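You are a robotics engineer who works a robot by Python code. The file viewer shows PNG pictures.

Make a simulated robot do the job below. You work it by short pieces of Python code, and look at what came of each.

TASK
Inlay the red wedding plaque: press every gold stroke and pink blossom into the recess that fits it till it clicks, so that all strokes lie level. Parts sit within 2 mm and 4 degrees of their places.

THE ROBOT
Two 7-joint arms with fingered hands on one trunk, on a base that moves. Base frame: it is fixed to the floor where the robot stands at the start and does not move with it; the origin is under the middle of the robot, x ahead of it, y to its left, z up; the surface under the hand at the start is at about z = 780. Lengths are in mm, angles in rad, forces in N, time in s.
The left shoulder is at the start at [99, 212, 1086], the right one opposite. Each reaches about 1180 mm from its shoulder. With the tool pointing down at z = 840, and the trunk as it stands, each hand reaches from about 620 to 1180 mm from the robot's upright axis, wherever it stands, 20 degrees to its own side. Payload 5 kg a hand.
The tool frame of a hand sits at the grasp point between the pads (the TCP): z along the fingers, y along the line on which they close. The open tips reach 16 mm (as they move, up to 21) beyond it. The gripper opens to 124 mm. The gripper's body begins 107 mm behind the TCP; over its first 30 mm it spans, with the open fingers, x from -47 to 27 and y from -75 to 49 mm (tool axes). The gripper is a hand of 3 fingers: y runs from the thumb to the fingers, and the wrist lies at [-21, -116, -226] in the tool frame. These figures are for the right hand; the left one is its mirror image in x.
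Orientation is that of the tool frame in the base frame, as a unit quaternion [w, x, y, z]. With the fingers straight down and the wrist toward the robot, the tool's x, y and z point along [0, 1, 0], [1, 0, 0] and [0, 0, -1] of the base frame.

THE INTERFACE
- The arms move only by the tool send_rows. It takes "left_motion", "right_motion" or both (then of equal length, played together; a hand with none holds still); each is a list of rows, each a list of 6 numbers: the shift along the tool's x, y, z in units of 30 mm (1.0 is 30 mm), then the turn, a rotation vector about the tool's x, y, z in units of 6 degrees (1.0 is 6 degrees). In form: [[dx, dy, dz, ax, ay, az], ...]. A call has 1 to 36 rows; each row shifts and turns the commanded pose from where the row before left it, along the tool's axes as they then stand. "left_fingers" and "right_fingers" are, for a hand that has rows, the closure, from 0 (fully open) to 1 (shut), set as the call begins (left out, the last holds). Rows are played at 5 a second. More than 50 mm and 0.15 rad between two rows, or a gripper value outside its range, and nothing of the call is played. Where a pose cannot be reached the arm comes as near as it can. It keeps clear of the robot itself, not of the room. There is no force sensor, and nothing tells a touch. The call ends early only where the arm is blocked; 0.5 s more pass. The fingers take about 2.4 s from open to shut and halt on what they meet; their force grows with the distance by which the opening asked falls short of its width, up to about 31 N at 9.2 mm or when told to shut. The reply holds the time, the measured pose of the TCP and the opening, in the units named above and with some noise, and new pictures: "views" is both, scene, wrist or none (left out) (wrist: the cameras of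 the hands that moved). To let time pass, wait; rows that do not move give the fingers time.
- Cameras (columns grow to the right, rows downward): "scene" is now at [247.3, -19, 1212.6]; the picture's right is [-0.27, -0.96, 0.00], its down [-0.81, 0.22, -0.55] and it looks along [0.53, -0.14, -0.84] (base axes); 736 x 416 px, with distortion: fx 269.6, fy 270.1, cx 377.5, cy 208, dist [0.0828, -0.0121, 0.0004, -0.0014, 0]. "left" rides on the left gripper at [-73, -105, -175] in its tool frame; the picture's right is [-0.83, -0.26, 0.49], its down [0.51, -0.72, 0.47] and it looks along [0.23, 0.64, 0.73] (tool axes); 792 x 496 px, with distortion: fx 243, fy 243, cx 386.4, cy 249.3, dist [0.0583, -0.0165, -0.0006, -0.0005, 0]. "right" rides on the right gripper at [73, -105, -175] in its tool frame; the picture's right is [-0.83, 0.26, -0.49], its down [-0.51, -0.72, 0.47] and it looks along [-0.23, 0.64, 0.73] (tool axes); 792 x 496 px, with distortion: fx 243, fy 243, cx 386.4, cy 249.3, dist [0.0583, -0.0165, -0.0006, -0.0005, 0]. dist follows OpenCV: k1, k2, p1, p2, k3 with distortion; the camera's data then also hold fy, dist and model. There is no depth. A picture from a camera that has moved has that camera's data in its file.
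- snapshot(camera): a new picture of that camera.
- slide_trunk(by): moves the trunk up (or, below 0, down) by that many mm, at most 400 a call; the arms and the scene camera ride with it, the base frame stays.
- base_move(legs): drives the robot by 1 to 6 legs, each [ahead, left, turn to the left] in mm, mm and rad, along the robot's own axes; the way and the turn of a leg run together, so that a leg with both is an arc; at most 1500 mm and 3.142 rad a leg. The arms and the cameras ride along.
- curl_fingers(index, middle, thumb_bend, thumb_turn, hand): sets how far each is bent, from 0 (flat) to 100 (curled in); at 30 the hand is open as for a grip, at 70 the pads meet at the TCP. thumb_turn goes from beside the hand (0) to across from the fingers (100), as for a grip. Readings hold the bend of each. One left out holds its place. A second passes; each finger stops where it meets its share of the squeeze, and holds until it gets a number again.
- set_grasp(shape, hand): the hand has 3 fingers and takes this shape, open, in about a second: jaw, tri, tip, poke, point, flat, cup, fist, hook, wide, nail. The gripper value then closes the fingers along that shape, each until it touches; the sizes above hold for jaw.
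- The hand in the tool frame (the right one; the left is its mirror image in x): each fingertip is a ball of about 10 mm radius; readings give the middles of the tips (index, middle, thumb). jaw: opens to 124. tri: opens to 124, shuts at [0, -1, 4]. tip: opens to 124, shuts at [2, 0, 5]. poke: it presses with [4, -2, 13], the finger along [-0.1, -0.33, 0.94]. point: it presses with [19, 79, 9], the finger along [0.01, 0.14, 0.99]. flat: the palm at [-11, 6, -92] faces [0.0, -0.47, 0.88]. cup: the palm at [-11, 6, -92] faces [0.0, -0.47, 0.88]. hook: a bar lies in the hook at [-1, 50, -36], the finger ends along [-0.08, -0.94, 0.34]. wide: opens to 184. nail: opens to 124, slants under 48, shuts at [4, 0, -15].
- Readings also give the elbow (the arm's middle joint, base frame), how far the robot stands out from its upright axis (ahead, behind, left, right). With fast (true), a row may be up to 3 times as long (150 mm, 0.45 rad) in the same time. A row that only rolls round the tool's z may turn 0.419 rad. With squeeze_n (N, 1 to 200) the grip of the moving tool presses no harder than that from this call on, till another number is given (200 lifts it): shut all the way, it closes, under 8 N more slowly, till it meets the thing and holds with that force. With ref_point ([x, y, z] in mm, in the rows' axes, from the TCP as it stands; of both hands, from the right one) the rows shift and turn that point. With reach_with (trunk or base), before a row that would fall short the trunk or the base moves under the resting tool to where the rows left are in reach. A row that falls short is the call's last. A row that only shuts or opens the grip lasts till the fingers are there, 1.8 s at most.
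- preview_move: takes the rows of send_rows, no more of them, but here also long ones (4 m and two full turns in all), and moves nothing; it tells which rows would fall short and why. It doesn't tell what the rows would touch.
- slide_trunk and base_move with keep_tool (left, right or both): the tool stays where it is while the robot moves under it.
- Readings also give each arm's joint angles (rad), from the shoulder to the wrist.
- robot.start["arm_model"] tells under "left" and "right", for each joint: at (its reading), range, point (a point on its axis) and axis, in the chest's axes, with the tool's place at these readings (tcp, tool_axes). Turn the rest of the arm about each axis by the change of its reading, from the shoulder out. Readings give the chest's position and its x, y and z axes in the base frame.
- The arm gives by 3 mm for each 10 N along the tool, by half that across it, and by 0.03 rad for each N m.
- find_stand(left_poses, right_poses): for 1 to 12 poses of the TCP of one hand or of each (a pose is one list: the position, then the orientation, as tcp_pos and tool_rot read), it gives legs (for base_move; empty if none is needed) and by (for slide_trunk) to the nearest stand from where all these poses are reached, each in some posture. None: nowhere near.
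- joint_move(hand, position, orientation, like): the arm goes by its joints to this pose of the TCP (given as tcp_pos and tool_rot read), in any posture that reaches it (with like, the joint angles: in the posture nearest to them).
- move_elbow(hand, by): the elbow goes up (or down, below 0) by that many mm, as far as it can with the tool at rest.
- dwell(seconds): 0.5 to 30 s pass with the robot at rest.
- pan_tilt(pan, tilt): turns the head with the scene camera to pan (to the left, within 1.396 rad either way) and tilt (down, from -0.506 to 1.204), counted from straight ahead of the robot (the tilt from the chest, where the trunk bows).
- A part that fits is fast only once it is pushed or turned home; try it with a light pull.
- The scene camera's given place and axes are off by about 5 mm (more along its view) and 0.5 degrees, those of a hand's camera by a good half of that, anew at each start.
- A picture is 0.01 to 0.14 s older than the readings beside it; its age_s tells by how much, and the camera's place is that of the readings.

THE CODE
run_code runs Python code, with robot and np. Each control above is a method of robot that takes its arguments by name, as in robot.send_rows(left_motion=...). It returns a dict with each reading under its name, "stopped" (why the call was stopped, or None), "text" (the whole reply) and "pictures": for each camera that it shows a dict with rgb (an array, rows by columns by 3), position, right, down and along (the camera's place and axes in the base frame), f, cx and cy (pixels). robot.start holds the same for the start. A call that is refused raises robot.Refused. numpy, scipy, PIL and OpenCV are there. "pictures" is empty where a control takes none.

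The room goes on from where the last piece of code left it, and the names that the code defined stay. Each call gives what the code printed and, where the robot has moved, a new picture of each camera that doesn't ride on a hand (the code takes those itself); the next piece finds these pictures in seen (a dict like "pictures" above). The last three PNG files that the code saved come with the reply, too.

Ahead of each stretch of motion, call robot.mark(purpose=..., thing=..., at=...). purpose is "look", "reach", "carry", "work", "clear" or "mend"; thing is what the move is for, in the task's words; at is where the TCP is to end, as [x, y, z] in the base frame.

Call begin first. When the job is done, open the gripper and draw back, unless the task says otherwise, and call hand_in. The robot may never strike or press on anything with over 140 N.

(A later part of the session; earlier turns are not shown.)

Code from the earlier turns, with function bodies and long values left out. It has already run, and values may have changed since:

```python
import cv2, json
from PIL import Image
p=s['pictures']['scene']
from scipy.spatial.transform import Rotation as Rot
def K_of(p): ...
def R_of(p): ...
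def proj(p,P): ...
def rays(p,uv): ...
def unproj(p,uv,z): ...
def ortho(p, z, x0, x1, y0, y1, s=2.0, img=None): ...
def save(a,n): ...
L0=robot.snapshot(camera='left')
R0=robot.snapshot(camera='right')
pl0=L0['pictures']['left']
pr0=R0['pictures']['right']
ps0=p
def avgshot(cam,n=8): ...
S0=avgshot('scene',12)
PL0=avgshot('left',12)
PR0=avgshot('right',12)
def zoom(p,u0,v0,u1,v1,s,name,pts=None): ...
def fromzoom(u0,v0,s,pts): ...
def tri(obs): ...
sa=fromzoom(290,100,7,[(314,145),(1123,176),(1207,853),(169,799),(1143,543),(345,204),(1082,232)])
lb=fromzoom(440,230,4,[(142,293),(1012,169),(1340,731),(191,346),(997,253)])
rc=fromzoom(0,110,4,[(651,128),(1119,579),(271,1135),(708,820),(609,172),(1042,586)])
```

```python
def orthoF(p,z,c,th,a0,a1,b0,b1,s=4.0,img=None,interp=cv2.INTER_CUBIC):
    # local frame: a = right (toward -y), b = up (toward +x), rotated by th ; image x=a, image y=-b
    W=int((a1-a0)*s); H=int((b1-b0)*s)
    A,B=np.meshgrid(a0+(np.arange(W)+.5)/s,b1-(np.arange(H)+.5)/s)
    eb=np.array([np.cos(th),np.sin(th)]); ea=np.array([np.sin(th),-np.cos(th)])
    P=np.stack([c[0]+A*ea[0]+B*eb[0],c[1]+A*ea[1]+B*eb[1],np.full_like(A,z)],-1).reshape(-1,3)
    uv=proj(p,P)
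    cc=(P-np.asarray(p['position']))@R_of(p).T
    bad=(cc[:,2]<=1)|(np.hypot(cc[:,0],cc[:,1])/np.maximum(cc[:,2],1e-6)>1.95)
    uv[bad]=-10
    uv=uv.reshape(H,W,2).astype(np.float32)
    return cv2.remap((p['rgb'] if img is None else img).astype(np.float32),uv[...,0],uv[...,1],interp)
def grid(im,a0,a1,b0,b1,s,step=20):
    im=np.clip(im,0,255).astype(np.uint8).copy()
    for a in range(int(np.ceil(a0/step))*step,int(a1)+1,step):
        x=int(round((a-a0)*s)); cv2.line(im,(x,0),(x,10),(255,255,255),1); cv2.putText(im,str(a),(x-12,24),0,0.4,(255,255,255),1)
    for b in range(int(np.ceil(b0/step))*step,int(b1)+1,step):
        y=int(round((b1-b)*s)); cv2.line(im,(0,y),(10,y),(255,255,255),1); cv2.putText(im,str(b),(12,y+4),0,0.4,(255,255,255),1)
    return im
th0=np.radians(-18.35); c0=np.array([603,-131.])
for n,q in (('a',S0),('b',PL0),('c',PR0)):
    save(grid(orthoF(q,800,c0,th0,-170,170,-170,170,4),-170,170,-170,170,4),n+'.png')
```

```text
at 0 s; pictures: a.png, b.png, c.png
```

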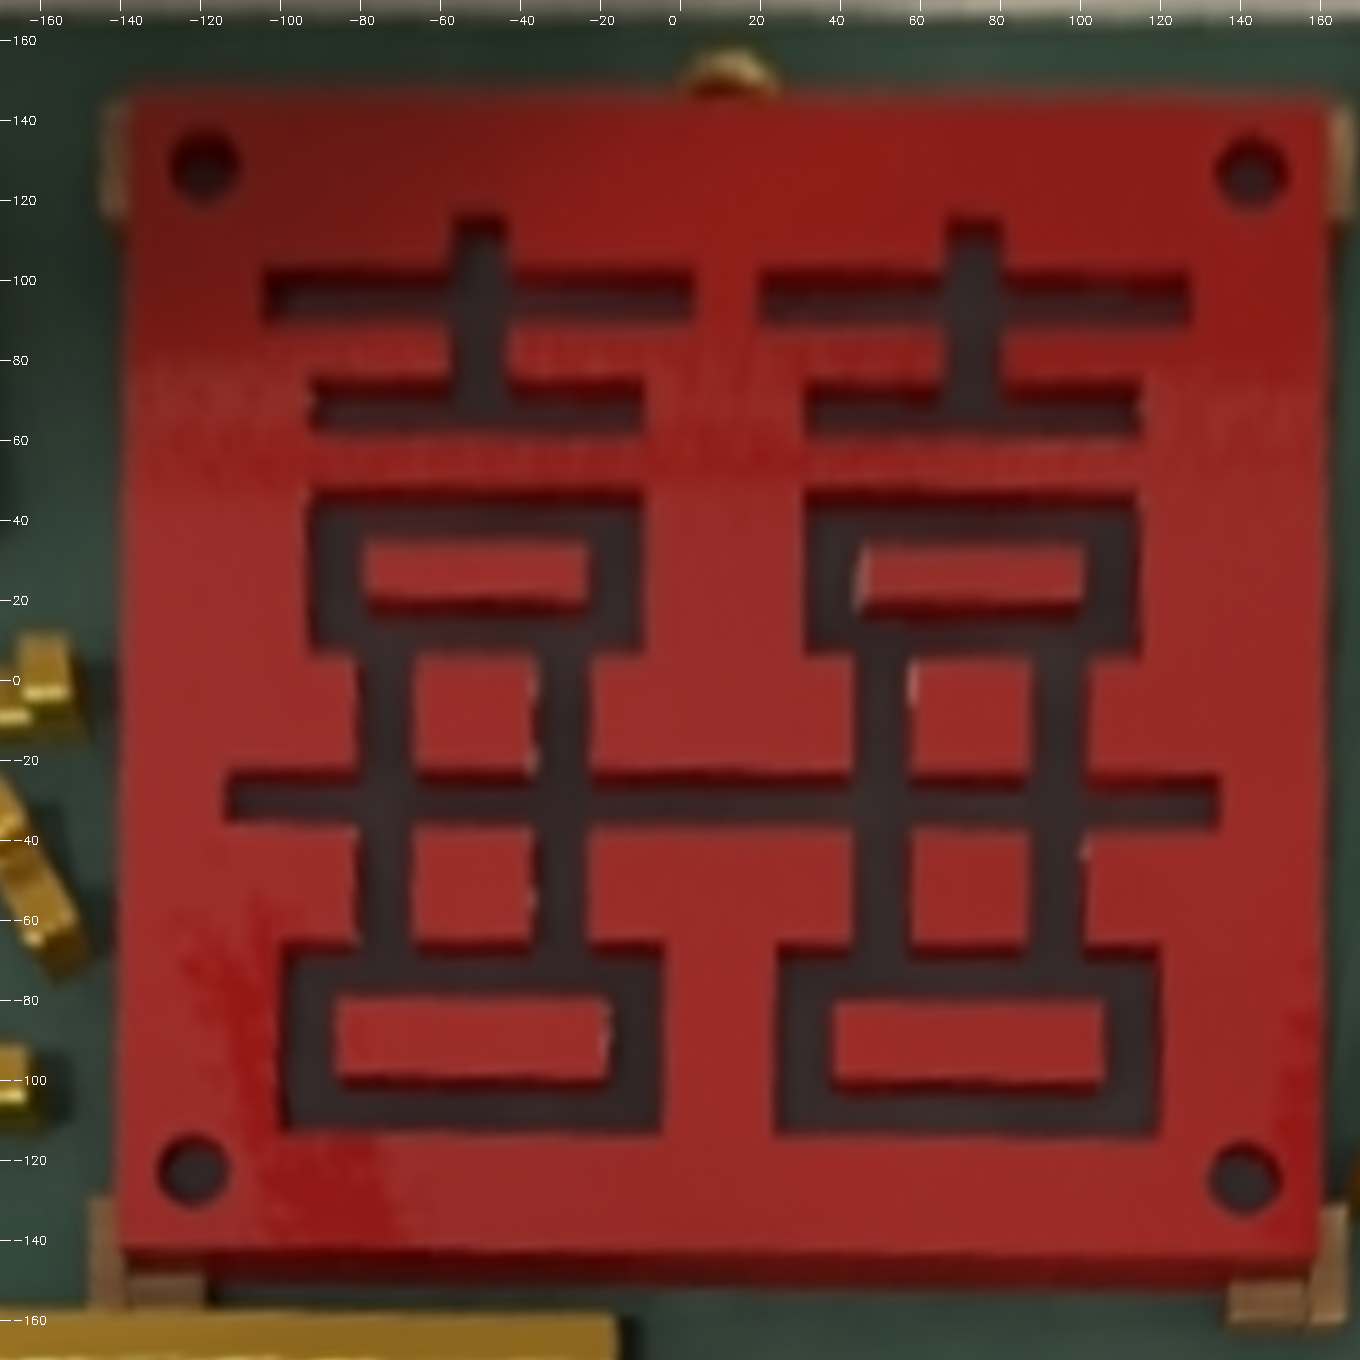

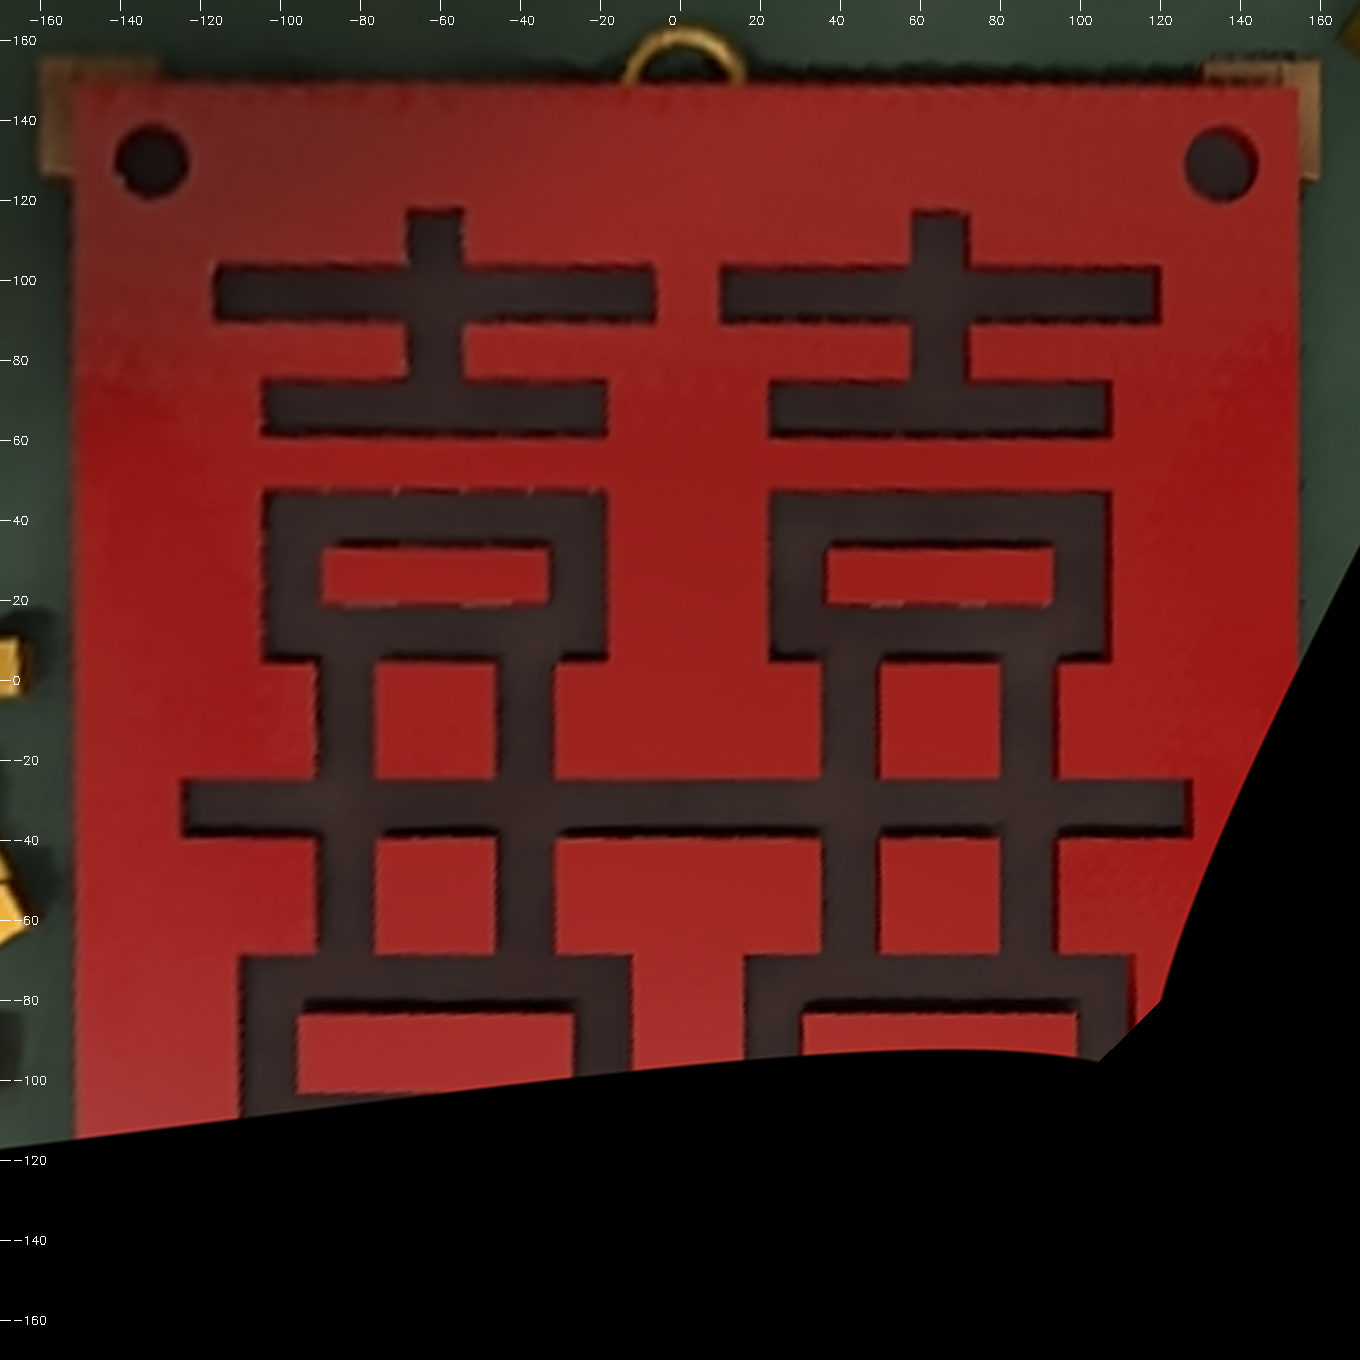

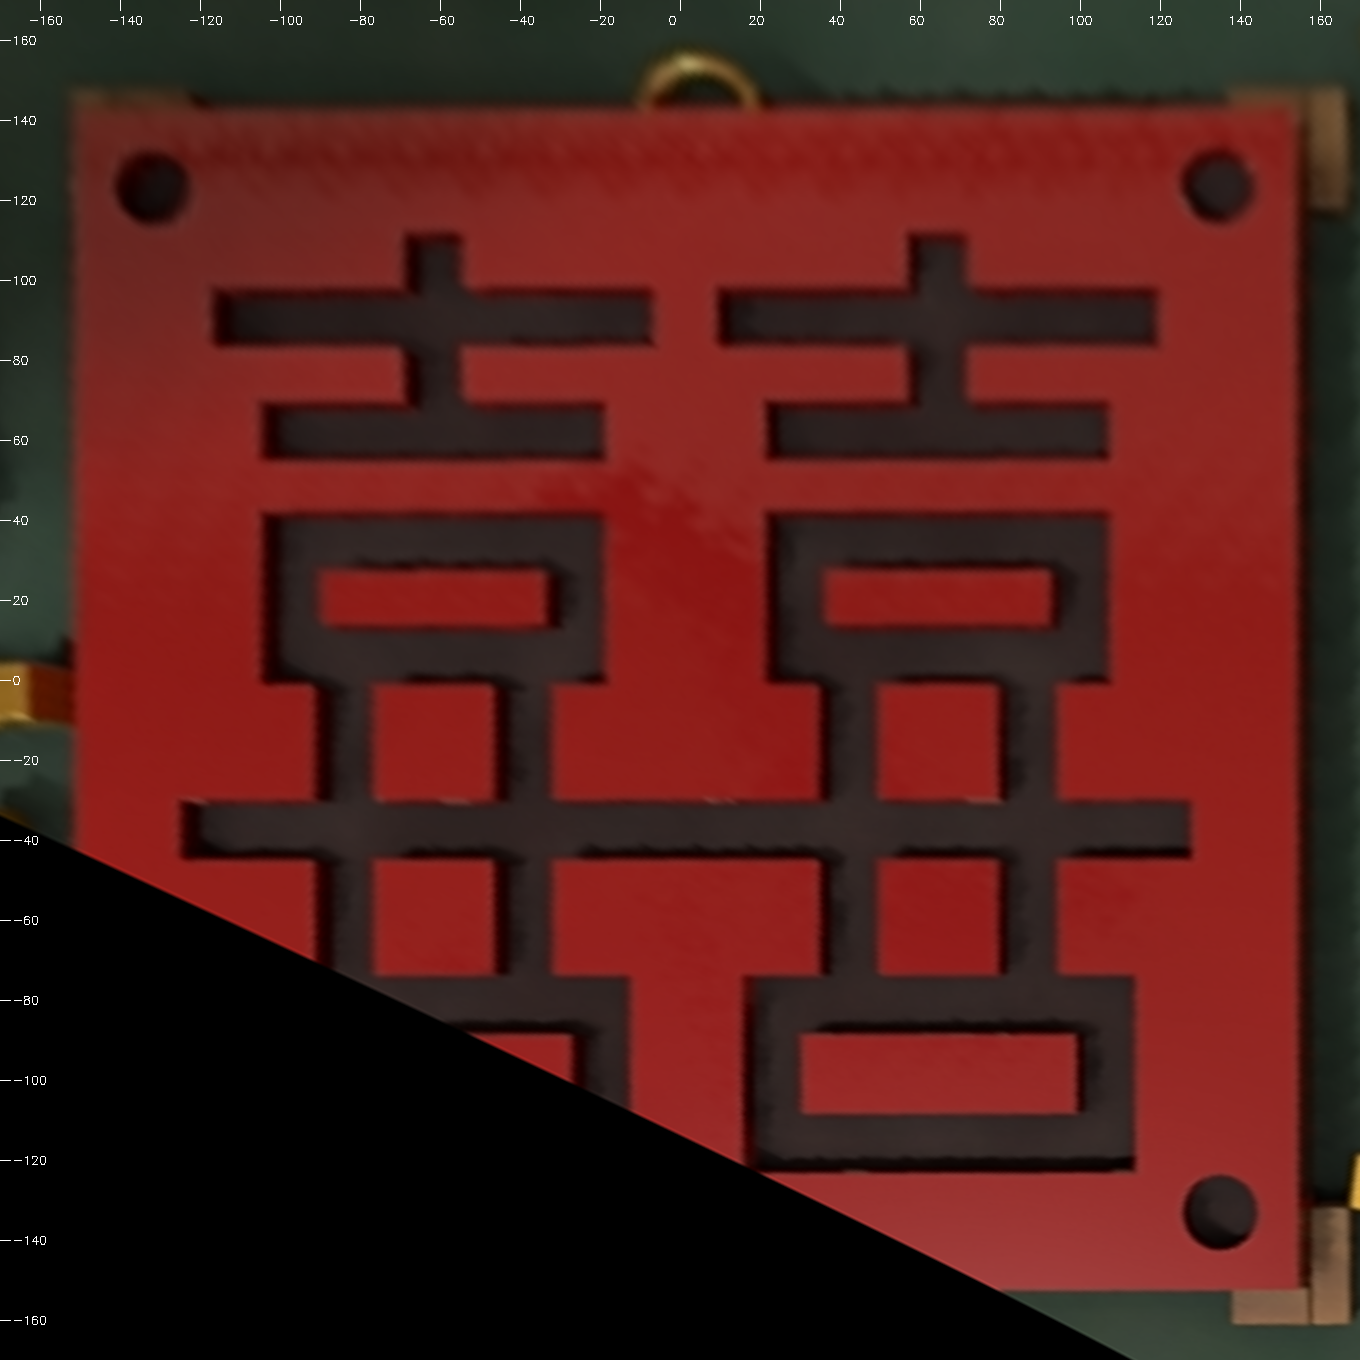

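```python
from scipy.optimize import least_squares
from scipy.ndimage import map_coordinates
G0=dict(PA=153.3,PB=147.8,HA=133.5,HB=128.,HR=9.1,CA=63.2,W=14.2,B1=95.3,L1=110.,B2=66.8,L2=85.5,VT=116.3,R1T=46.3,R1B=3.7,R1L=85.5,VA=22.3,B3=-32.8,L3=252.6,R2T=-69.5,R2B=-118.3,R2L=97.)
GK=list(G0)
def segs(g):
    # list of (p0,p1,normal from red into recess/outside, tag)
    S=[]; w=g['W']/2
    def H(a0,a1,b,n,t): S.append(((a0,b),(a1,b),(0,n),t))
    def V(a,b0,b1,n,t): S.append(((a,b0),(a,b1),(n,0),t))
    H(-g['PA']+35,g['PA']-35,g['PB'],1,'out'); H(-g['PA']+35,g['PA']-35,-g['PB'],-1,'out')
    V(-g['PA'],-g['PB']+35,g['PB']-35,-1,'out'); V(g['PA'],-g['PB']+35,g['PB']-35,1,'out')
    for s,nm in ((-1,'L'),(1,'R')):
        c=s*g['CA']
        for e in (-1,1):
            H(c+e*w,c+e*g['L1']/2,g['B1']+w,-1,'top'+nm); H(c+e*w,c+e*g['L1']/2,g['B1']-w,1,'top'+nm)
            V(c+e*g['L1']/2,g['B1']-w,g['B1']+w,-e,'top'+nm)
            H(c+e*w,c+e*g['L2']/2,g['B2']+w,-1,'sec'+nm)
            V(c+e*g['L2']/2,g['B2']-w,g['B2']+w,-e,'sec'+nm)
            V(c+e*w,g['B1']+w,g['VT'],-e,'sv'+nm); V(c+e*w,g['B2']+w,g['B1']-w,-e,'sv'+nm)
            for T,B,L,t in ((g['R1T'],g['R1B'],g['R1L'],'r1'+nm),(g['R2T'],g['R2B'],g['R2L'],'r2'+nm)):
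                V(c+e*L/2,B,T,-e,t); V(c+e*(L/2-2*w),B+2*w,T-2*w,e,t)
            H(c+e*(g['VA']+w),c+e*g['R1L']/2,g['R1B'],1,'r1'+nm)
            H(c+e*(g['VA']+w),c+e*g['R2L']/2,g['R2T'],-1,'r2'+nm)
            for f in (-1,1):
                t='v'+nm+('l' if e<0 else 'r')
                V(c+e*g['VA']+f*w,g['B3']+w,g['R1B'],-f,t); V(c+e*g['VA']+f*w,g['R2T'],g['B3']-w,-f,t)
        H(c-w,c+w,g['VT'],-1,'sv'+nm)
        H(c-g['L2']/2,c+g['L2']/2,g['B2']-w,1,'sec'+nm)
        H(c-g['R1L']/2,c+g['R1L']/2,g['R1T'],-1,'r1'+nm); H(c-g['R2L']/2,c+g['R2L']/2,g['R2B'],1,'r2'+nm)
        H(c-g['VA']+w,c+g['VA']-w,g['R1B'],1,'r1'+nm); H(c-g['VA']+w,c+g['VA']-w,g['R2T'],-1,'r2'+nm)
        for T,B,L,t in ((g['R1T'],g['R1B'],g['R1L'],'r1'+nm),(g['R2T'],g['R2B'],g['R2L'],'r2'+nm)):
            H(c-L/2+2*w,c+L/2-2*w,T-2*w,1,t); H(c-L/2+2*w,c+L/2-2*w,B+2*w,-1,t)
        for f in (-1,1):
            H(c-g['VA']+w,c+g['VA']-w,g['B3']+f*w,-f,'long')
            H(c+s*(g['VA']+w),s*g['L3']/2,g['B3']+f*w,-f,'long')
        V(s*g['L3']/2,g['B3']-w,g['B3']+w,-s,'long')
    for f in (-1,1): H(-g['CA']+g['VA']+w,g['CA']-g['VA']-w,g['B3']+f*w,-f,'long')
    return S
_S=segs(G0); SAMP=[]
for i,(p0,p1,n,t) in enumerate(_S):
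    L=np.hypot(p1[0]-p0[0],p1[1]-p0[1]); m=3.5
    k=max(1,int((L-2*m)/3)+1)
    for f in (np.linspace(m/L,1-m/L,k) if k>1 else [0.5]): SAMP.append((i,f))
SI=np.array([s[0] for s in SAMP]); SF=np.array([s[1] for s in SAMP])
HANG=np.linspace(0,2*np.pi,14,endpoint=False)
def samples(g):
    S=segs(g); p0=np.array([s[0] for s in S],float)[SI]; p1=np.array([s[1] for s in S],float)[SI]; n=np.array([s[2] for s in S],float)[SI]
    P=p0+(p1-p0)*SF[:,None]
    Ps=[P]; Ns=[n]
    for sa_,sb_ in ((-1,1),(1,1),(-1,-1),(1,-1)):
        d=np.c_[np.cos(HANG),np.sin(HANG)]
        Ps.append(np.array([sa_*g['HA'],sb_*g['HB']])+g['HR']*d); Ns.append(-d)
    return np.vstack(Ps),np.vstack(Ns)
TAGS=np.array([_S[i][3] for i in SI]+sum([[t]*len(HANG) for t in ('hTL','hTR','hBL','hBR')],[]))
def p2w(pl,ab,dz=0):
    ab=np.asarray(ab,float).reshape(-1,2); th=pl[3]
    eb=np.array([np.cos(th),np.sin(th)]); ea=np.array([np.sin(th),-np.cos(th)])
    xy=np.array(pl[:2])+ab[:,:1]*ea+ab[:,1:2]*eb
    return np.c_[xy,np.full(len(xy),pl[2])+dz]
def w2p(pl,P):
    P=np.asarray(P,float); P=P.reshape(-1,P.shape[-1]); th=pl[3]
    eb=np.array([np.cos(th),np.sin(th)]); ea=np.array([np.sin(th),-np.cos(th)])
    d=P[:,:2]-np.array(pl[:2]); return np.c_[d@ea,d@eb]
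def adj(p,e):
    # e: shift (3, camera axes) and turn (3, camera axes)
    R=R_of(p); q=dict(p); q['position']=np.asarray(p['position'])+np.asarray(e[:3])@R
    R2=(R.T@Rot.from_rotvec(e[3:6]).as_matrix()).T
    q['right'],q['down'],q['along']=R2; return q
def infov(p,P,m=4):
    uv=proj(p,P); c=(P-np.asarray(p['position']))@R_of(p).T
    h,w=p['rgb'].shape[:2]
    return (c[:,2]>20)&(np.hypot(c[:,0],c[:,1])/np.maximum(c[:,2],1e-6)<1.65)&(uv[:,0]>m)&(uv[:,0]<w-1-m)&(uv[:,1]>m)&(uv[:,1]<h-1-m)
def find_edges(p,pl,g,rng=3.0,skip=()):
    P,N=samples(g); W=p2w(pl,P); T=np.c_[-N[:,1],N[:,0]]
    uv=proj(p,W); t=proj(p,p2w(pl,P+T*.5))-uv; t/=np.linalg.norm(t,axis=1,keepdims=True)+1e-12
    n=np.c_[-t[:,1],t[:,0]]; sg=np.sign(np.sum(n*(proj(p,p2w(pl,P+N*.5))-uv),1)); n*=sg[:,None]
    ok=infov(p,W,rng+3)&~np.isin(TAGS,list(skip))
    ts=np.arange(-rng-2,rng+2.01,0.25); im=p['rgb'].astype(np.float32)
    prof=np.zeros((len(P),len(ts),3))
    for o in (-0.7,0,0.7):
        q=uv[:,None,:]+n[:,None,:]*ts[None,:,None]+t[:,None,:]*o
        for ch in range(3): prof[...,ch]+=map_coordinates(im[...,ch],[q[...,1],q[...,0]],order=1,mode='nearest')/3
    f=prof[...,0]; gr=np.zeros_like(f); gr[:,3:-3]=f[:,:-6]-f[:,6:]
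    gr[:,:8]=0; gr[:,-8:]=0
    j=np.argmax(gr,1); idx=[]; pts=[]
    for i in np.where(ok)[0]:
        k=j[i]
        if k<=8 or k>=len(ts)-9: continue
        a=prof[i,k-7]; b=prof[i,k+7]
        if not(a[0]>70 and a[0]>1.9*a[1] and a[0]>1.9*a[2] and b[0]<0.68*a[0] and b[1]<75): continue
        ww=np.clip(gr[i,k-4:k+5]-0.5*gr[i,k],0,None); tt=(ww@ts[k-4:k+5])/ww.sum()
        idx.append(i); pts.append(uv[i]+n[i]*tt)
    idx=np.array(idx,int)
    return idx,np.array(pts).reshape(-1,2),n[idx]
def edge_res(p,pl,g,E,P=None,bias=0):
    if P is None: P,_=samples(g)
    idx,pts,n=E
    return np.sum((proj(p,p2w(pl,P[idx]))-pts)*n,1)+bias
def fit_cam(p,pl,g,e0=None,rngs=(5,3,2),skip=(),verbose=True):
    e=np.zeros(7) if e0 is None else np.r_[e0[:6],0]; P,_=samples(g)
    for r in rngs:
        E=find_edges(adj(p,e),pl,g,r,skip)
        so=least_squares(lambda x:np.r_[edge_res(adj(p,x),pl,g,E,P,x[6])/0.3,x[:3]/20,x[3:6]/0.05,x[6]/0.3],e,loss='soft_l1',x_scale=[1,1,1,.003,.003,.003,.1]); e=so.x
    res=edge_res(adj(p,e),pl,g,E,P,e[6])
    if verbose: print('n',len(res),'mad',np.round(np.median(abs(res)),3),'e',np.round(e[:3],2),np.round(np.degrees(e[3:6]),3),'bias',round(e[6],2))
    return e,E
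def plq(a,b,z): 
    c=p2w([c0[0],c0[1],z,th0],[(a,b)])[0]; return np.array([c[0],c[1],z,th0])
PLQ=plq(1.5,-1.5,800)
eS,ES=fit_cam(S0,plq(10.5,2,800),dict(G0,**{k:v*0.985 for k,v in G0.items()}))
eL,EL=fit_cam(PL0,plq(1.5,1.3,800),G0)
eR,ER=fit_cam(PR0,plq(1.5,-4.5,800),G0)
def joint0(x):
    pl=x[:4]; g=dict(zip(GK,x[4:4+len(GK)])); P,_=samples(g); y=x[4+len(GK):].reshape(3,7); r=[]
    for q,E,e,sp,sr in zip((S0,PL0,PR0),(ES,EL,ER),y,(4,2.2,2.2),(.006,.004,.004)):
        r+= [edge_res(adj(q,e),pl,g,E,P,e[6])/0.5,e[:3]/sp,e[3:6]/sr,[e[6]/0.1]]
    return np.concatenate(r)
x0=np.r_[PLQ,[G0[k] for k in GK],np.zeros(21)]
so=least_squares(joint0,x0,x_scale='jac'); so=least_squares(joint0,so.x,loss='soft_l1',x_scale='jac')
x=so.x; PLQ=x[:4].copy(); G=dict(zip(GK,x[4:4+len(GK)])); EC=x[4+len(GK):].reshape(3,7)
print(PLQ,np.degrees(PLQ[3])); print({k:round(v,2) for k,v in G.items()}); print(np.round(EC[:,:3],2),np.round(np.degrees(EC[:,3:6]),3),EC[:,6])
S0c,PL0c,PR0c=[adj(q,e) for q,e in zip((S0,PL0,PR0),EC)]
```

```text
n 1322 mad 0.088 e [ 4.05  1.81 -1.03] [ 0.136 -0.39  -0.353] bias -0.03
n 1006 mad 0.096 e [-3.8  -1.24  4.98] [-0.328  0.626 -0.124] bias -0.27
n 1114 mad 0.106 e [0.09 1.2  0.62] [ 0.071 -0.046  0.14 ] bias -0.16
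[ 5.98033357e+02 -1.35336616e+02  8.09082288e+02 -3.22281169e-01] -18.465350788079782
{'PA': np.float64(149.68), 'PB': np.float64(144.72), 'HA': np.float64(130.59), 'HB': np.float64(125.6), 'HR': np.float64(9.06), 'CA': np.float64(61.78), 'W': np.float64(14.53), 'B1': np.float64(93.62), 'L1': np.float64(108.21), 'B2': np.float64(65.71), 'L2': np.float64(84.32), 'VT': np.float64(114.36), 'R1T': np.float64(46.09), 'R1B': np.float64(3.65), 'R1L': np.float64(84.35), 'VA': np.float64(21.94), 'B3': np.float64(-31.88), 'L3': np.float64(247.76), 'R2T': np.float64(-67.49), 'R2B': np.float64(-115.93), 'R2L': np.float64(96.3)}
[[-1.66  1.46 -7.64]
 [ 1.91  0.76 -0.11]
 [ 0.47 -2.    0.94]] [[ 0.251 -0.326 -0.26 ]
 [-0.211  0.533 -0.006]
 [-0.065  0.091  0.158]] [0.09775636 0.00884621 0.09291385]
at 0 s; pictures: none, as the robot has not moved
```

```python
cl=0.3
G=dict(PA=150.,PB=145.,HA=131.,HB=126.,HR=9.1,CA=62.,W=14+2*cl,B1=94.,L1=108+2*cl,B2=66.,L2=84+2*cl,VT=114.5+cl,R1T=46+cl,R1B=4-cl,R1L=84+2*cl,VA=22.,B3=-32.,L3=248+2*cl,R2T=-68+cl,R2B=-116-cl,R2L=96+2*cl)
PG,_=samples(G)
def joint1(x):
    pl=x[:4]; y=x[4:].reshape(3,7); r=[]
    for q,E,e,sp,sr in zip((S0,PL0,PR0),(ES,EL,ER),y,(4,2.2,2.2),(.006,.004,.004)):
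        r+= [edge_res(adj(q,e),pl,G,E,PG,e[6])/0.5,e[:3]/sp,e[3:6]/sr,[e[6]/0.1]]
    return np.concatenate(r)
so=least_squares(joint1,np.r_[PLQ,EC.ravel()],x_scale='jac')
x=so.x; PLQ=x[:4].copy(); EC=x[4:].reshape(3,7)
print(PLQ,np.degrees(PLQ[3]),np.median(abs(so.fun))*.5); print(np.round(EC[:,:3],2),np.round(np.degrees(EC[:,3:6]),3),EC[:,6])
S0c,PL0c,PR0c=[adj(q,e) for q,e in zip((S0,PL0,PR0),EC)]
def oview(p,z,a0,a1,b0,b1,s,name=None,step=20):
    im=grid(orthoF(p,z,PLQ[:2],PLQ[3],a0,a1,b0,b1,s),a0,a1,b0,b1,s,step)
    if name: save(im,name)
    return im
zoom(PL0,330,260,500,496,6,'a.png')
zoom(PR0,0,20,230,200,6,'b.png')
zoom(PR0,20,230,400,496,4,'c.png')
```

```text
[ 5.98414679e+02 -1.35032932e+02  8.07334250e+02 -3.21626674e-01] -18.42785102575547 0.07725076454372871
[[-1.86  2.47 -7.51]
 [ 1.87  0.55  0.47]
 [ 0.49 -1.69  1.39]] [[ 0.257 -0.346 -0.29 ]
 [-0.267  0.484  0.003]
 [-0.048  0.093  0.121]] [0.11584437 0.0393933  0.12084012]
at 0 s; pictures: a.png, b.png, c.png
```

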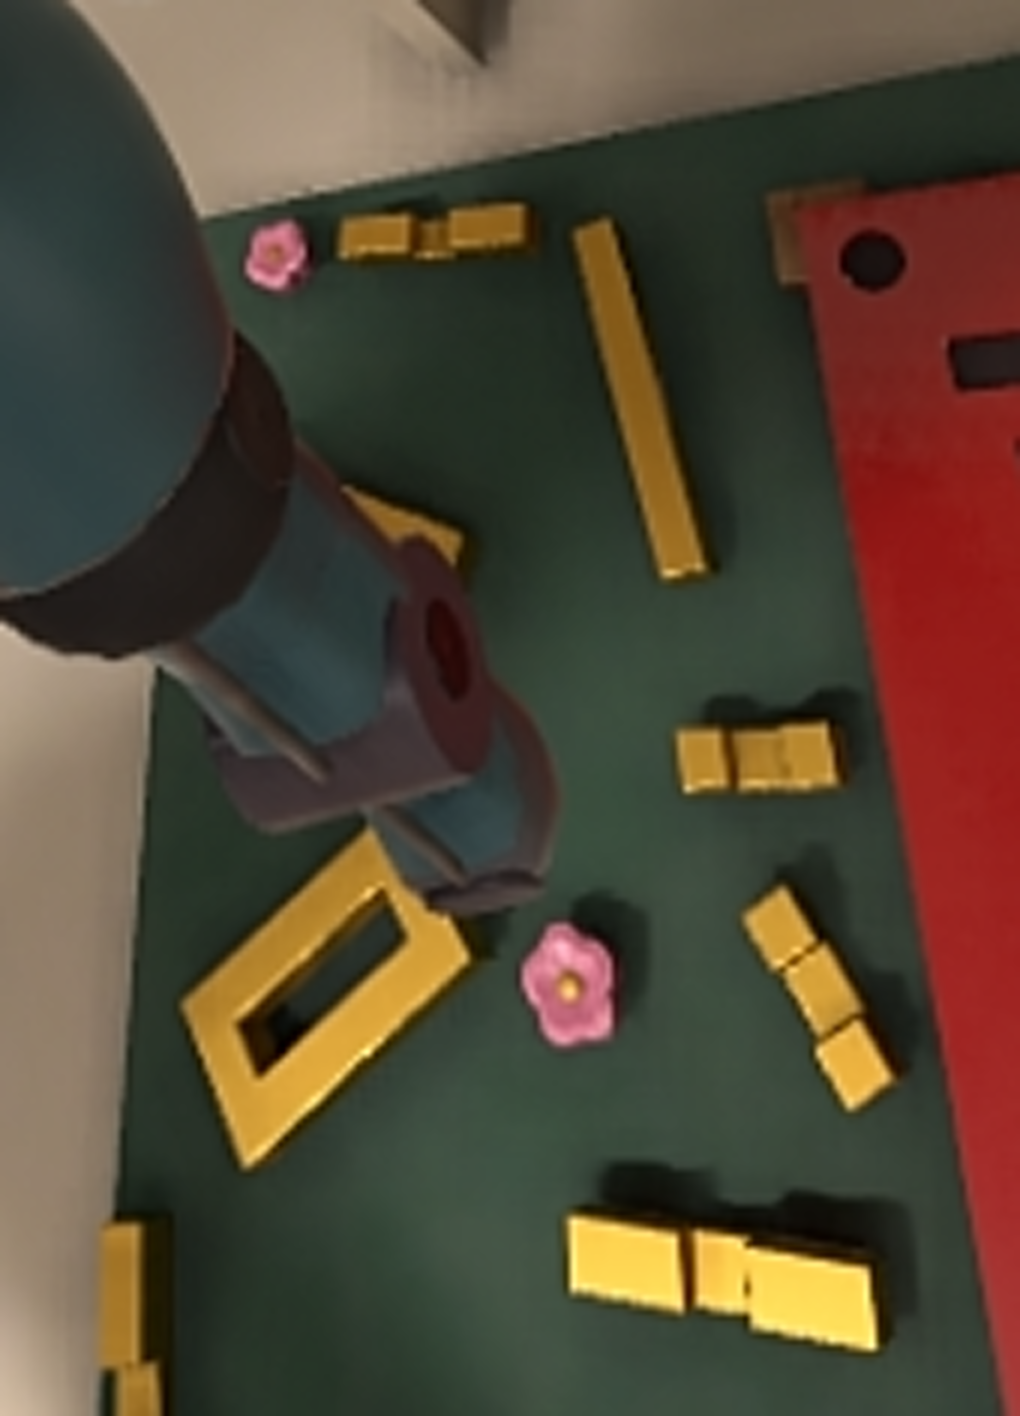

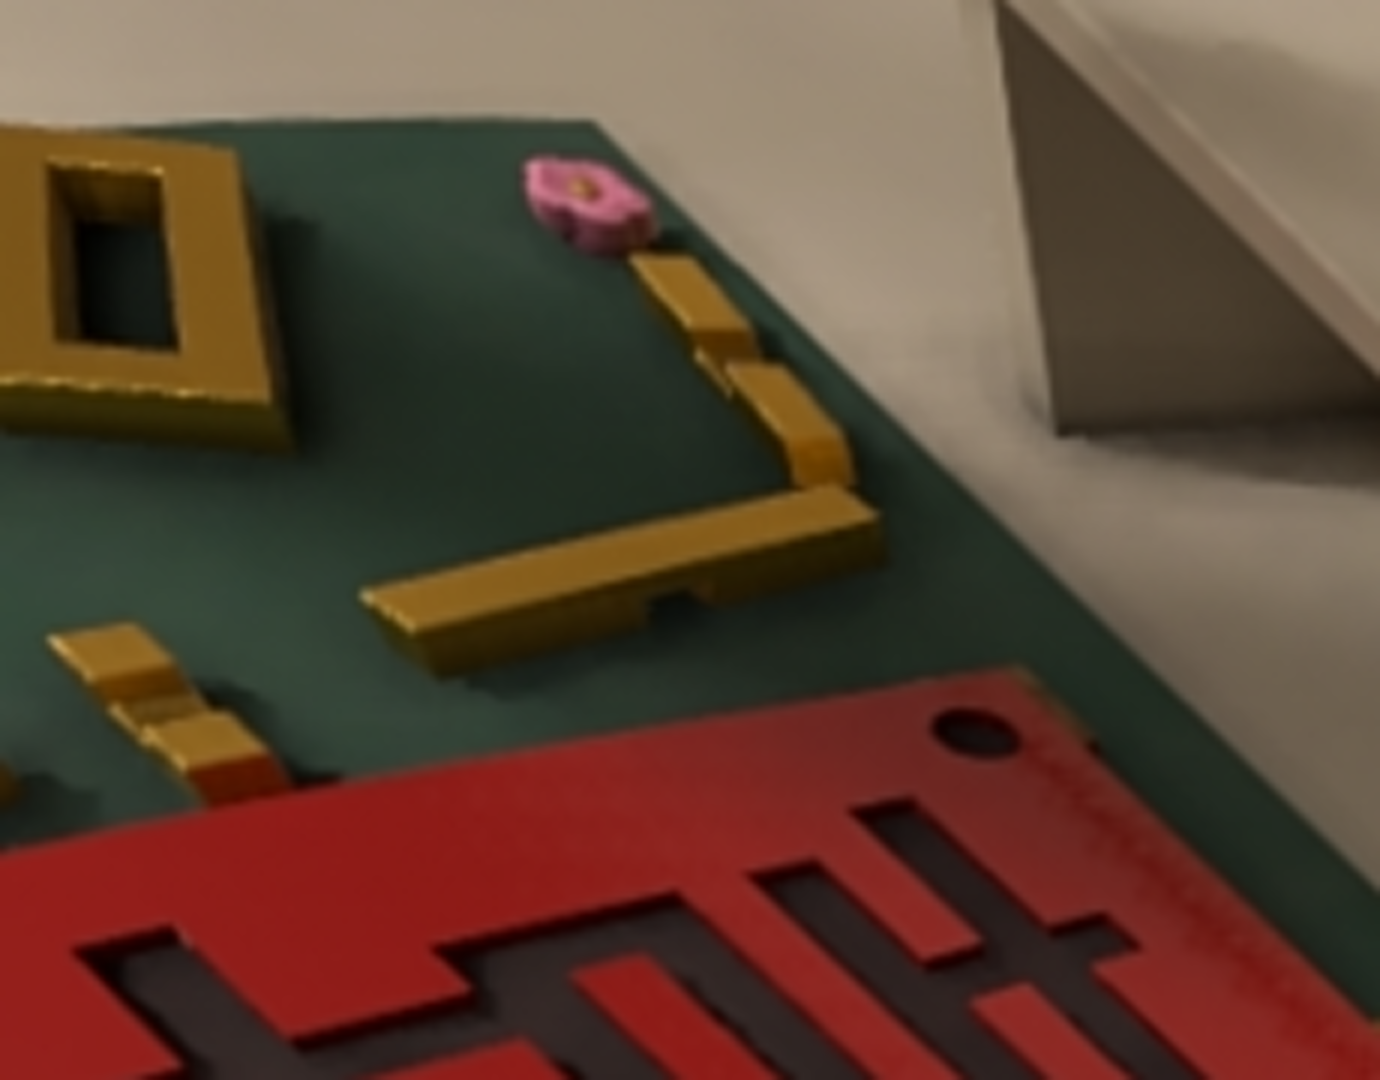

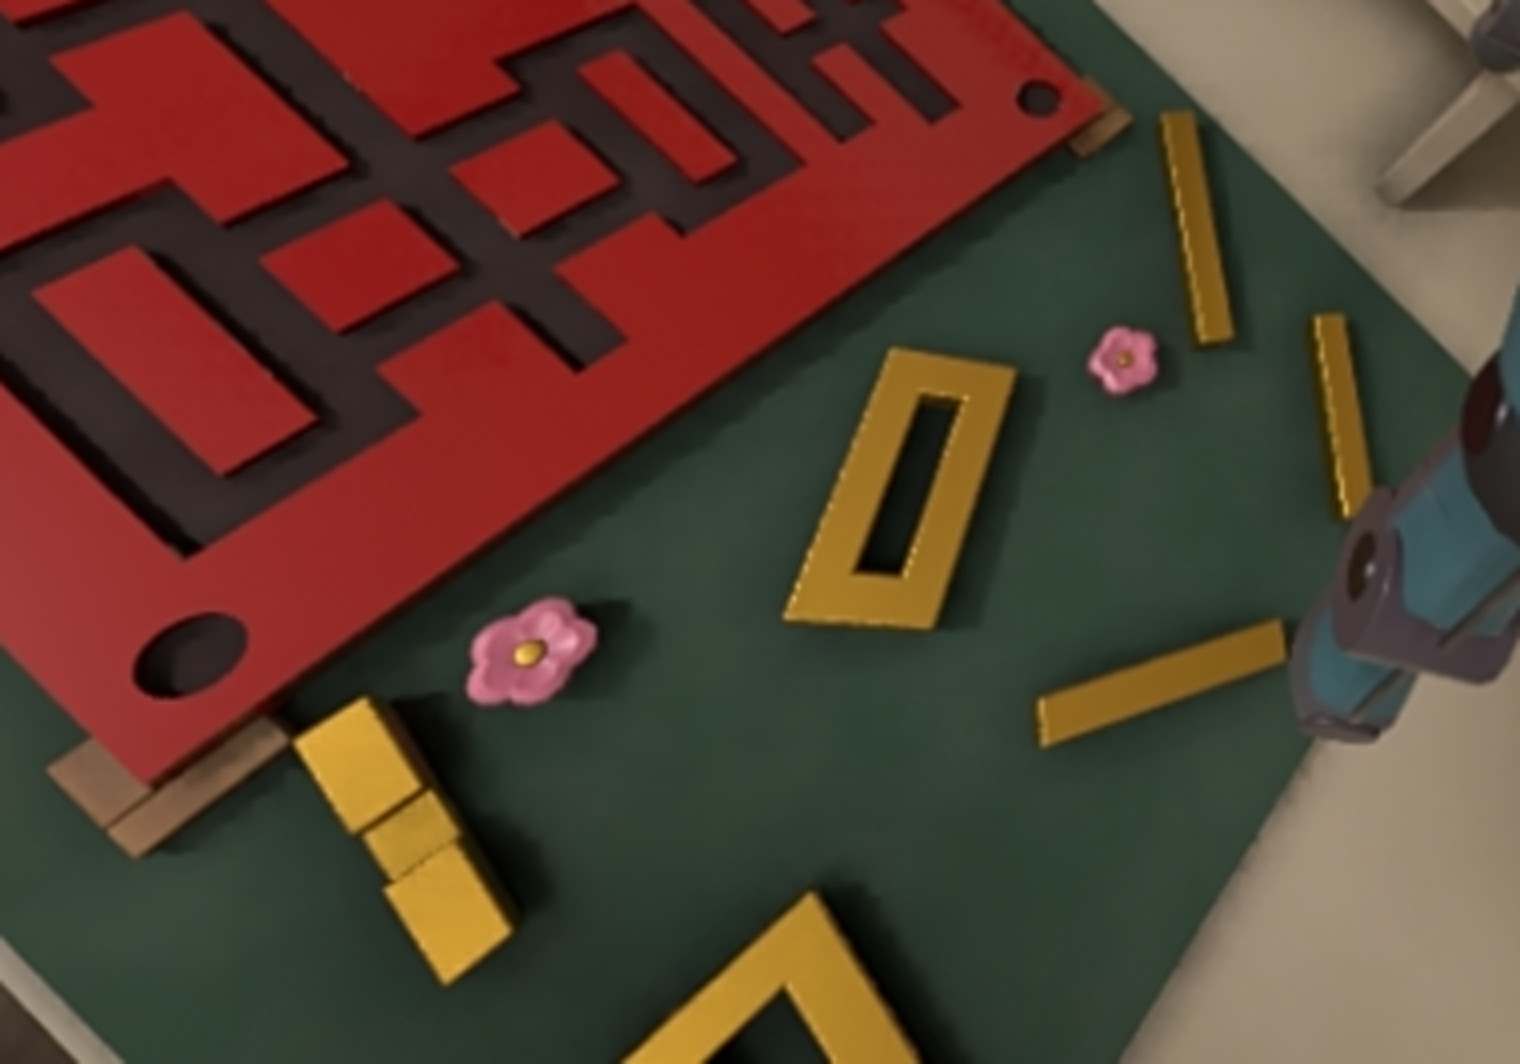

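```python
def T(*obs):
    X,r=tri(obs); print(np.round(w2p(PLQ,X)[0],1),round(X[2],1),r); return X
fa=lambda u,v: fromzoom(330,260,6,[(u,v)])[0]
fb=lambda u,v: fromzoom(0,20,6,[(u,v)])[0]
fc=lambda u,v: fromzoom(20,230,4,[(u,v)])[0]
fs=lambda u,v: fromzoom(140,85,3.5,[(u,v)])[0]
print('bar top corners')
T((PL0c,fa(611,215)),(PR0c,fb(879,516)))
T((PL0c,fa(573,229)),(PR0c,fb(832,483)))
T((PL0c,fa(662,580)),(PR0c,fb(361,598)))
X=T((PL0c,fa(710,573)),(PR0c,fb(412,633)))
for z in (790,792,794,796): print(z,proj(PR0c,[X[0],X[1],z]),fb(437,677))
print('blossom'); T((PL0c,fa(275,255)),(PR0c,fb(583,186)),(S0c,fs(383,77)))
T((PL0c,fa(568,987)),(S0c,fs(441,327)))
T((PR0c,fc(529,653)),(S0c,fs(1217,423)))
T((PR0c,fc(1124,359)),(S0c,fs(1268,207)))
print('mat corner'); T((PR0c,fb(597,122)),(S0c,fs(329,68)))
print('shelf foot'); T((PL0c,fa(484,63)),(PR0c,fb(1056,435)))
T((PR0c,fc(1378,192)),(S0c,fs(1255,72)))
print('ring'); T((PR0c,fc(783,619)),(S0c,fs(1281,367)))
T((PR0c,fc(892,348)),(S0c,fs(1175,267)))
zoom(S0,220,0,590,120,4,'a.png')
zoom(PL0,330,0,792,290,3,'b.png')
zoom(PR0,120,0,460,300,4,'c.png')
```

```text
bar top corners
[-208.5  153.5] 806.0 [array([0.01, 0.2 ]), array([ 0.26, -0.07])]
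[-222.  151.] 805.7 [array([0.01, 0.28]), array([ 0.37, -0.09])]
[-205.    45.4] 802.8 [array([0.  , 0.04]), array([ 0.06, -0.01])]
[-190.2   46.6] 805.2 [array([-0.01, -0.32]), array([-0.47,  0.06])]
790 [[ 72.16549988 133.74502155]] [ 72.41666667 132.41666667]
792 [[ 71.60019025 132.64100372]] [ 72.41666667 132.41666667]
794 [[ 71.0312315  131.52854479]] [ 72.41666667 132.41666667]
796 [[ 70.45860771 130.40756159]] [ 72.41666667 132.41666667]
blossom
[-337.6  162.3] 804.4 [array([ 0.16, -0.05]), array([0.  , 0.31]), array([-0.3 , -0.24])]
[-240.5  -47.8] 803.9 [array([ 0.22, -0.05]), array([-0.2 , -0.03])]
[181.7 -87.3] 804.0 [array([ 0.02, -0.13]), array([0.06, 0.04])]
[236.7  75.4] 802.8 [array([0.  , 0.07]), array([-0.04, -0.03])]
mat corner
[-390.6  191.1] 786.7 [array([0.03, 0.25]), array([-0.11, -0.16])]
shelf foot
[-260.8  232.1] 782.3 [array([0.01, 0.18]), array([ 0.22, -0.08])]
[264.6 234. ] 780.7 [array([-0.02, -0.64]), array([0.39, 0.38])]
ring
[221.7 -47.2] 802.4 [array([-0.  ,  0.01]), array([-0., -0.])]
[175.8  23.8] 802.0 [array([ 0.01, -0.26]), array([0.14, 0.12])]
at 0 s; pictures: a.png, b.png, c.png
```

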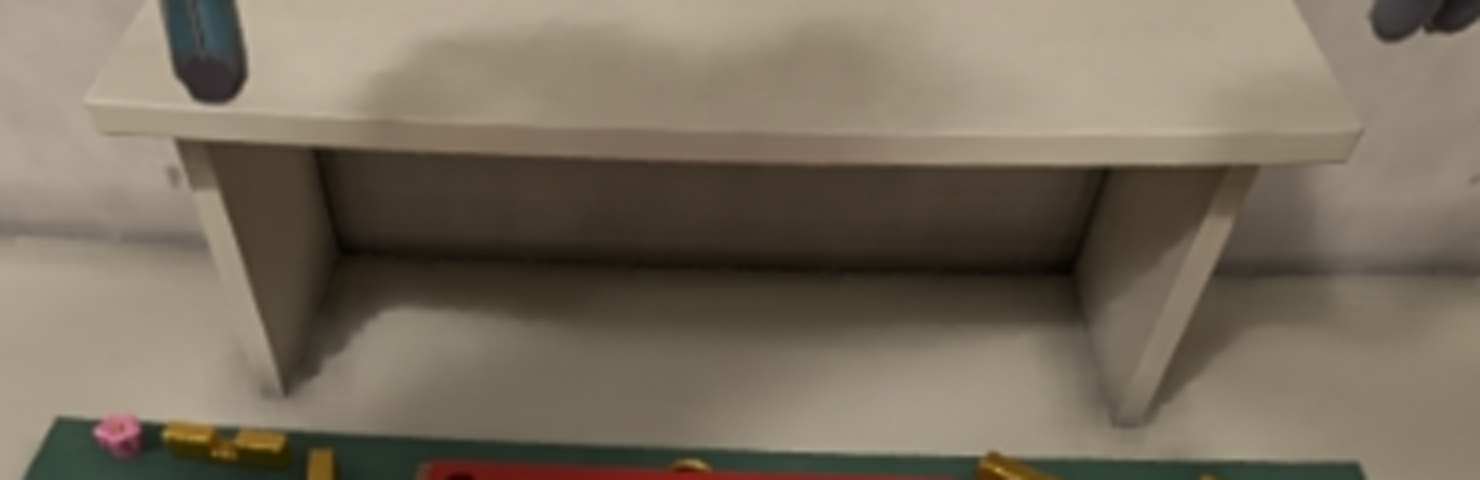

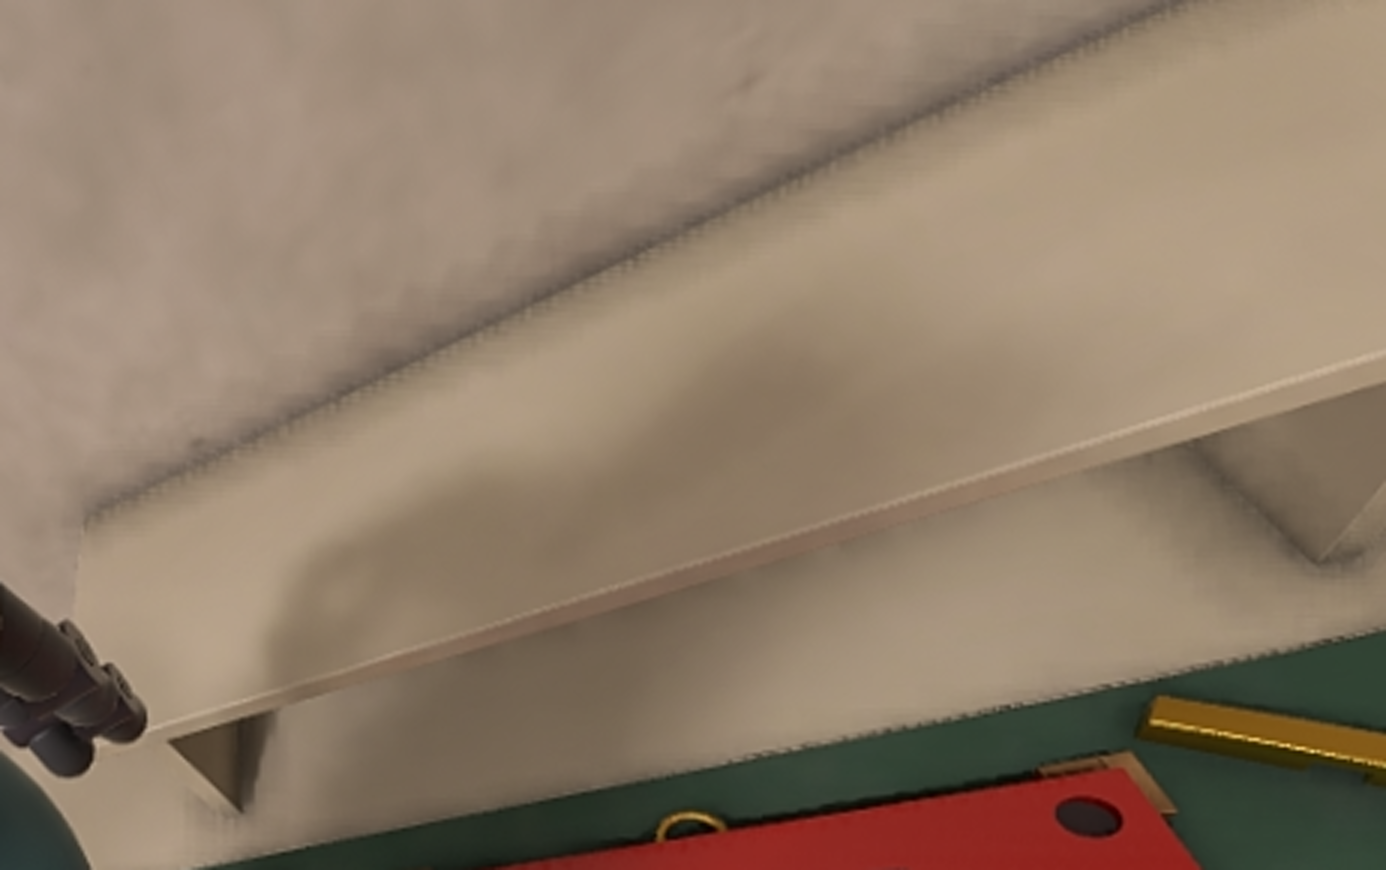

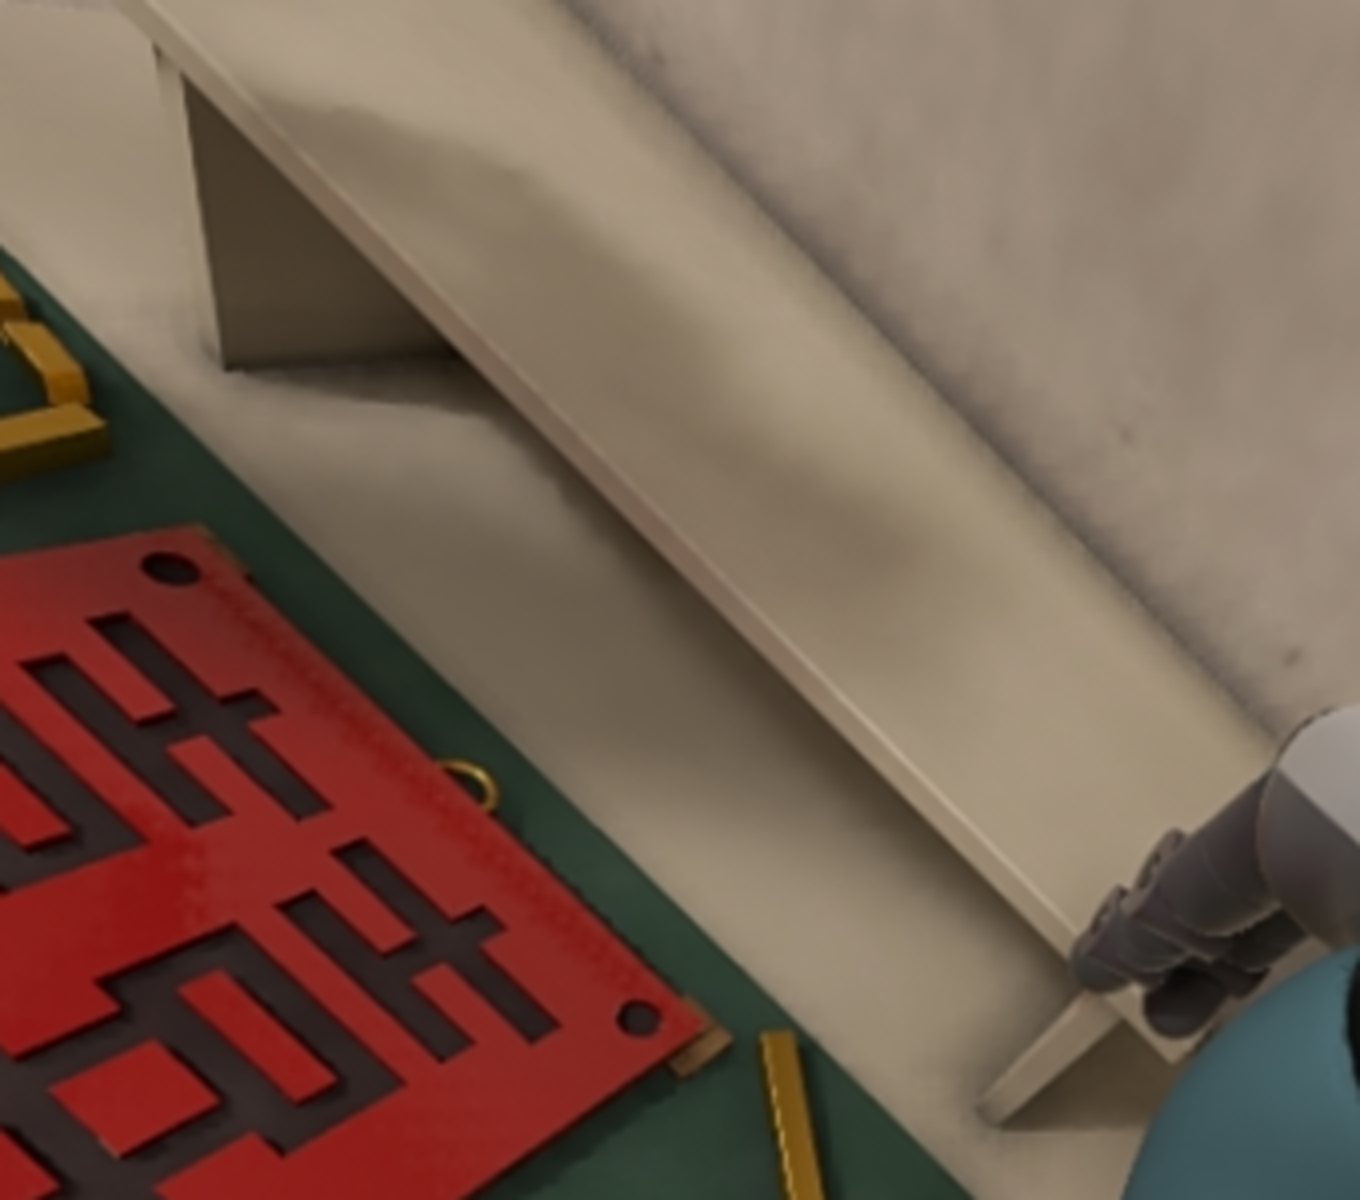

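```python
fs2=lambda u,v: fromzoom(220,0,4,[(u,v)])[0]
for z in (930,950,970,990):
    print(z,np.round(w2p(PLQ,unproj(S0c,[fs2(87,100),fs2(1363,130)],z)),0).tolist(),
      np.round(w2p(PLQ,unproj(PL0c,fromzoom(330,0,3,[(400,655),(1380,350)]),z)),0).tolist(),
      np.round(w2p(PLQ,unproj(PR0c,fromzoom(120,0,4,[(200,50),(1050,915)]),z)),0).tolist())
oview(S0c,803,-410,0,-210,200,3,'a.png')
oview(S0c,803,110,410,-210,200,3,'b.png')
a=oview(PL0c,803,-380,-140,-130,190,3.5); b=oview(PR0c,803,140,400,-150,170,3.5)
save(np.hstack([a,b]),'c.png')
```

```text
930 [[-329.0, 260.0], [332.0, 261.0]] [[-106.0, 219.0], [212.0, 221.0]] [[-240.0, 227.0], [225.0, 224.0]]
950 [[-306.0, 216.0], [309.0, 216.0]] [[-103.0, 203.0], [194.0, 206.0]] [[-205.0, 207.0], [226.0, 204.0]]
970 [[-283.0, 171.0], [286.0, 172.0]] [[-100.0, 188.0], [177.0, 190.0]] [[-171.0, 186.0], [228.0, 183.0]]
990 [[-261.0, 127.0], [263.0, 128.0]] [[-98.0, 172.0], [159.0, 174.0]] [[-136.0, 165.0], [230.0, 163.0]]
at 0 s; pictures: a.png, b.png, c.png
```

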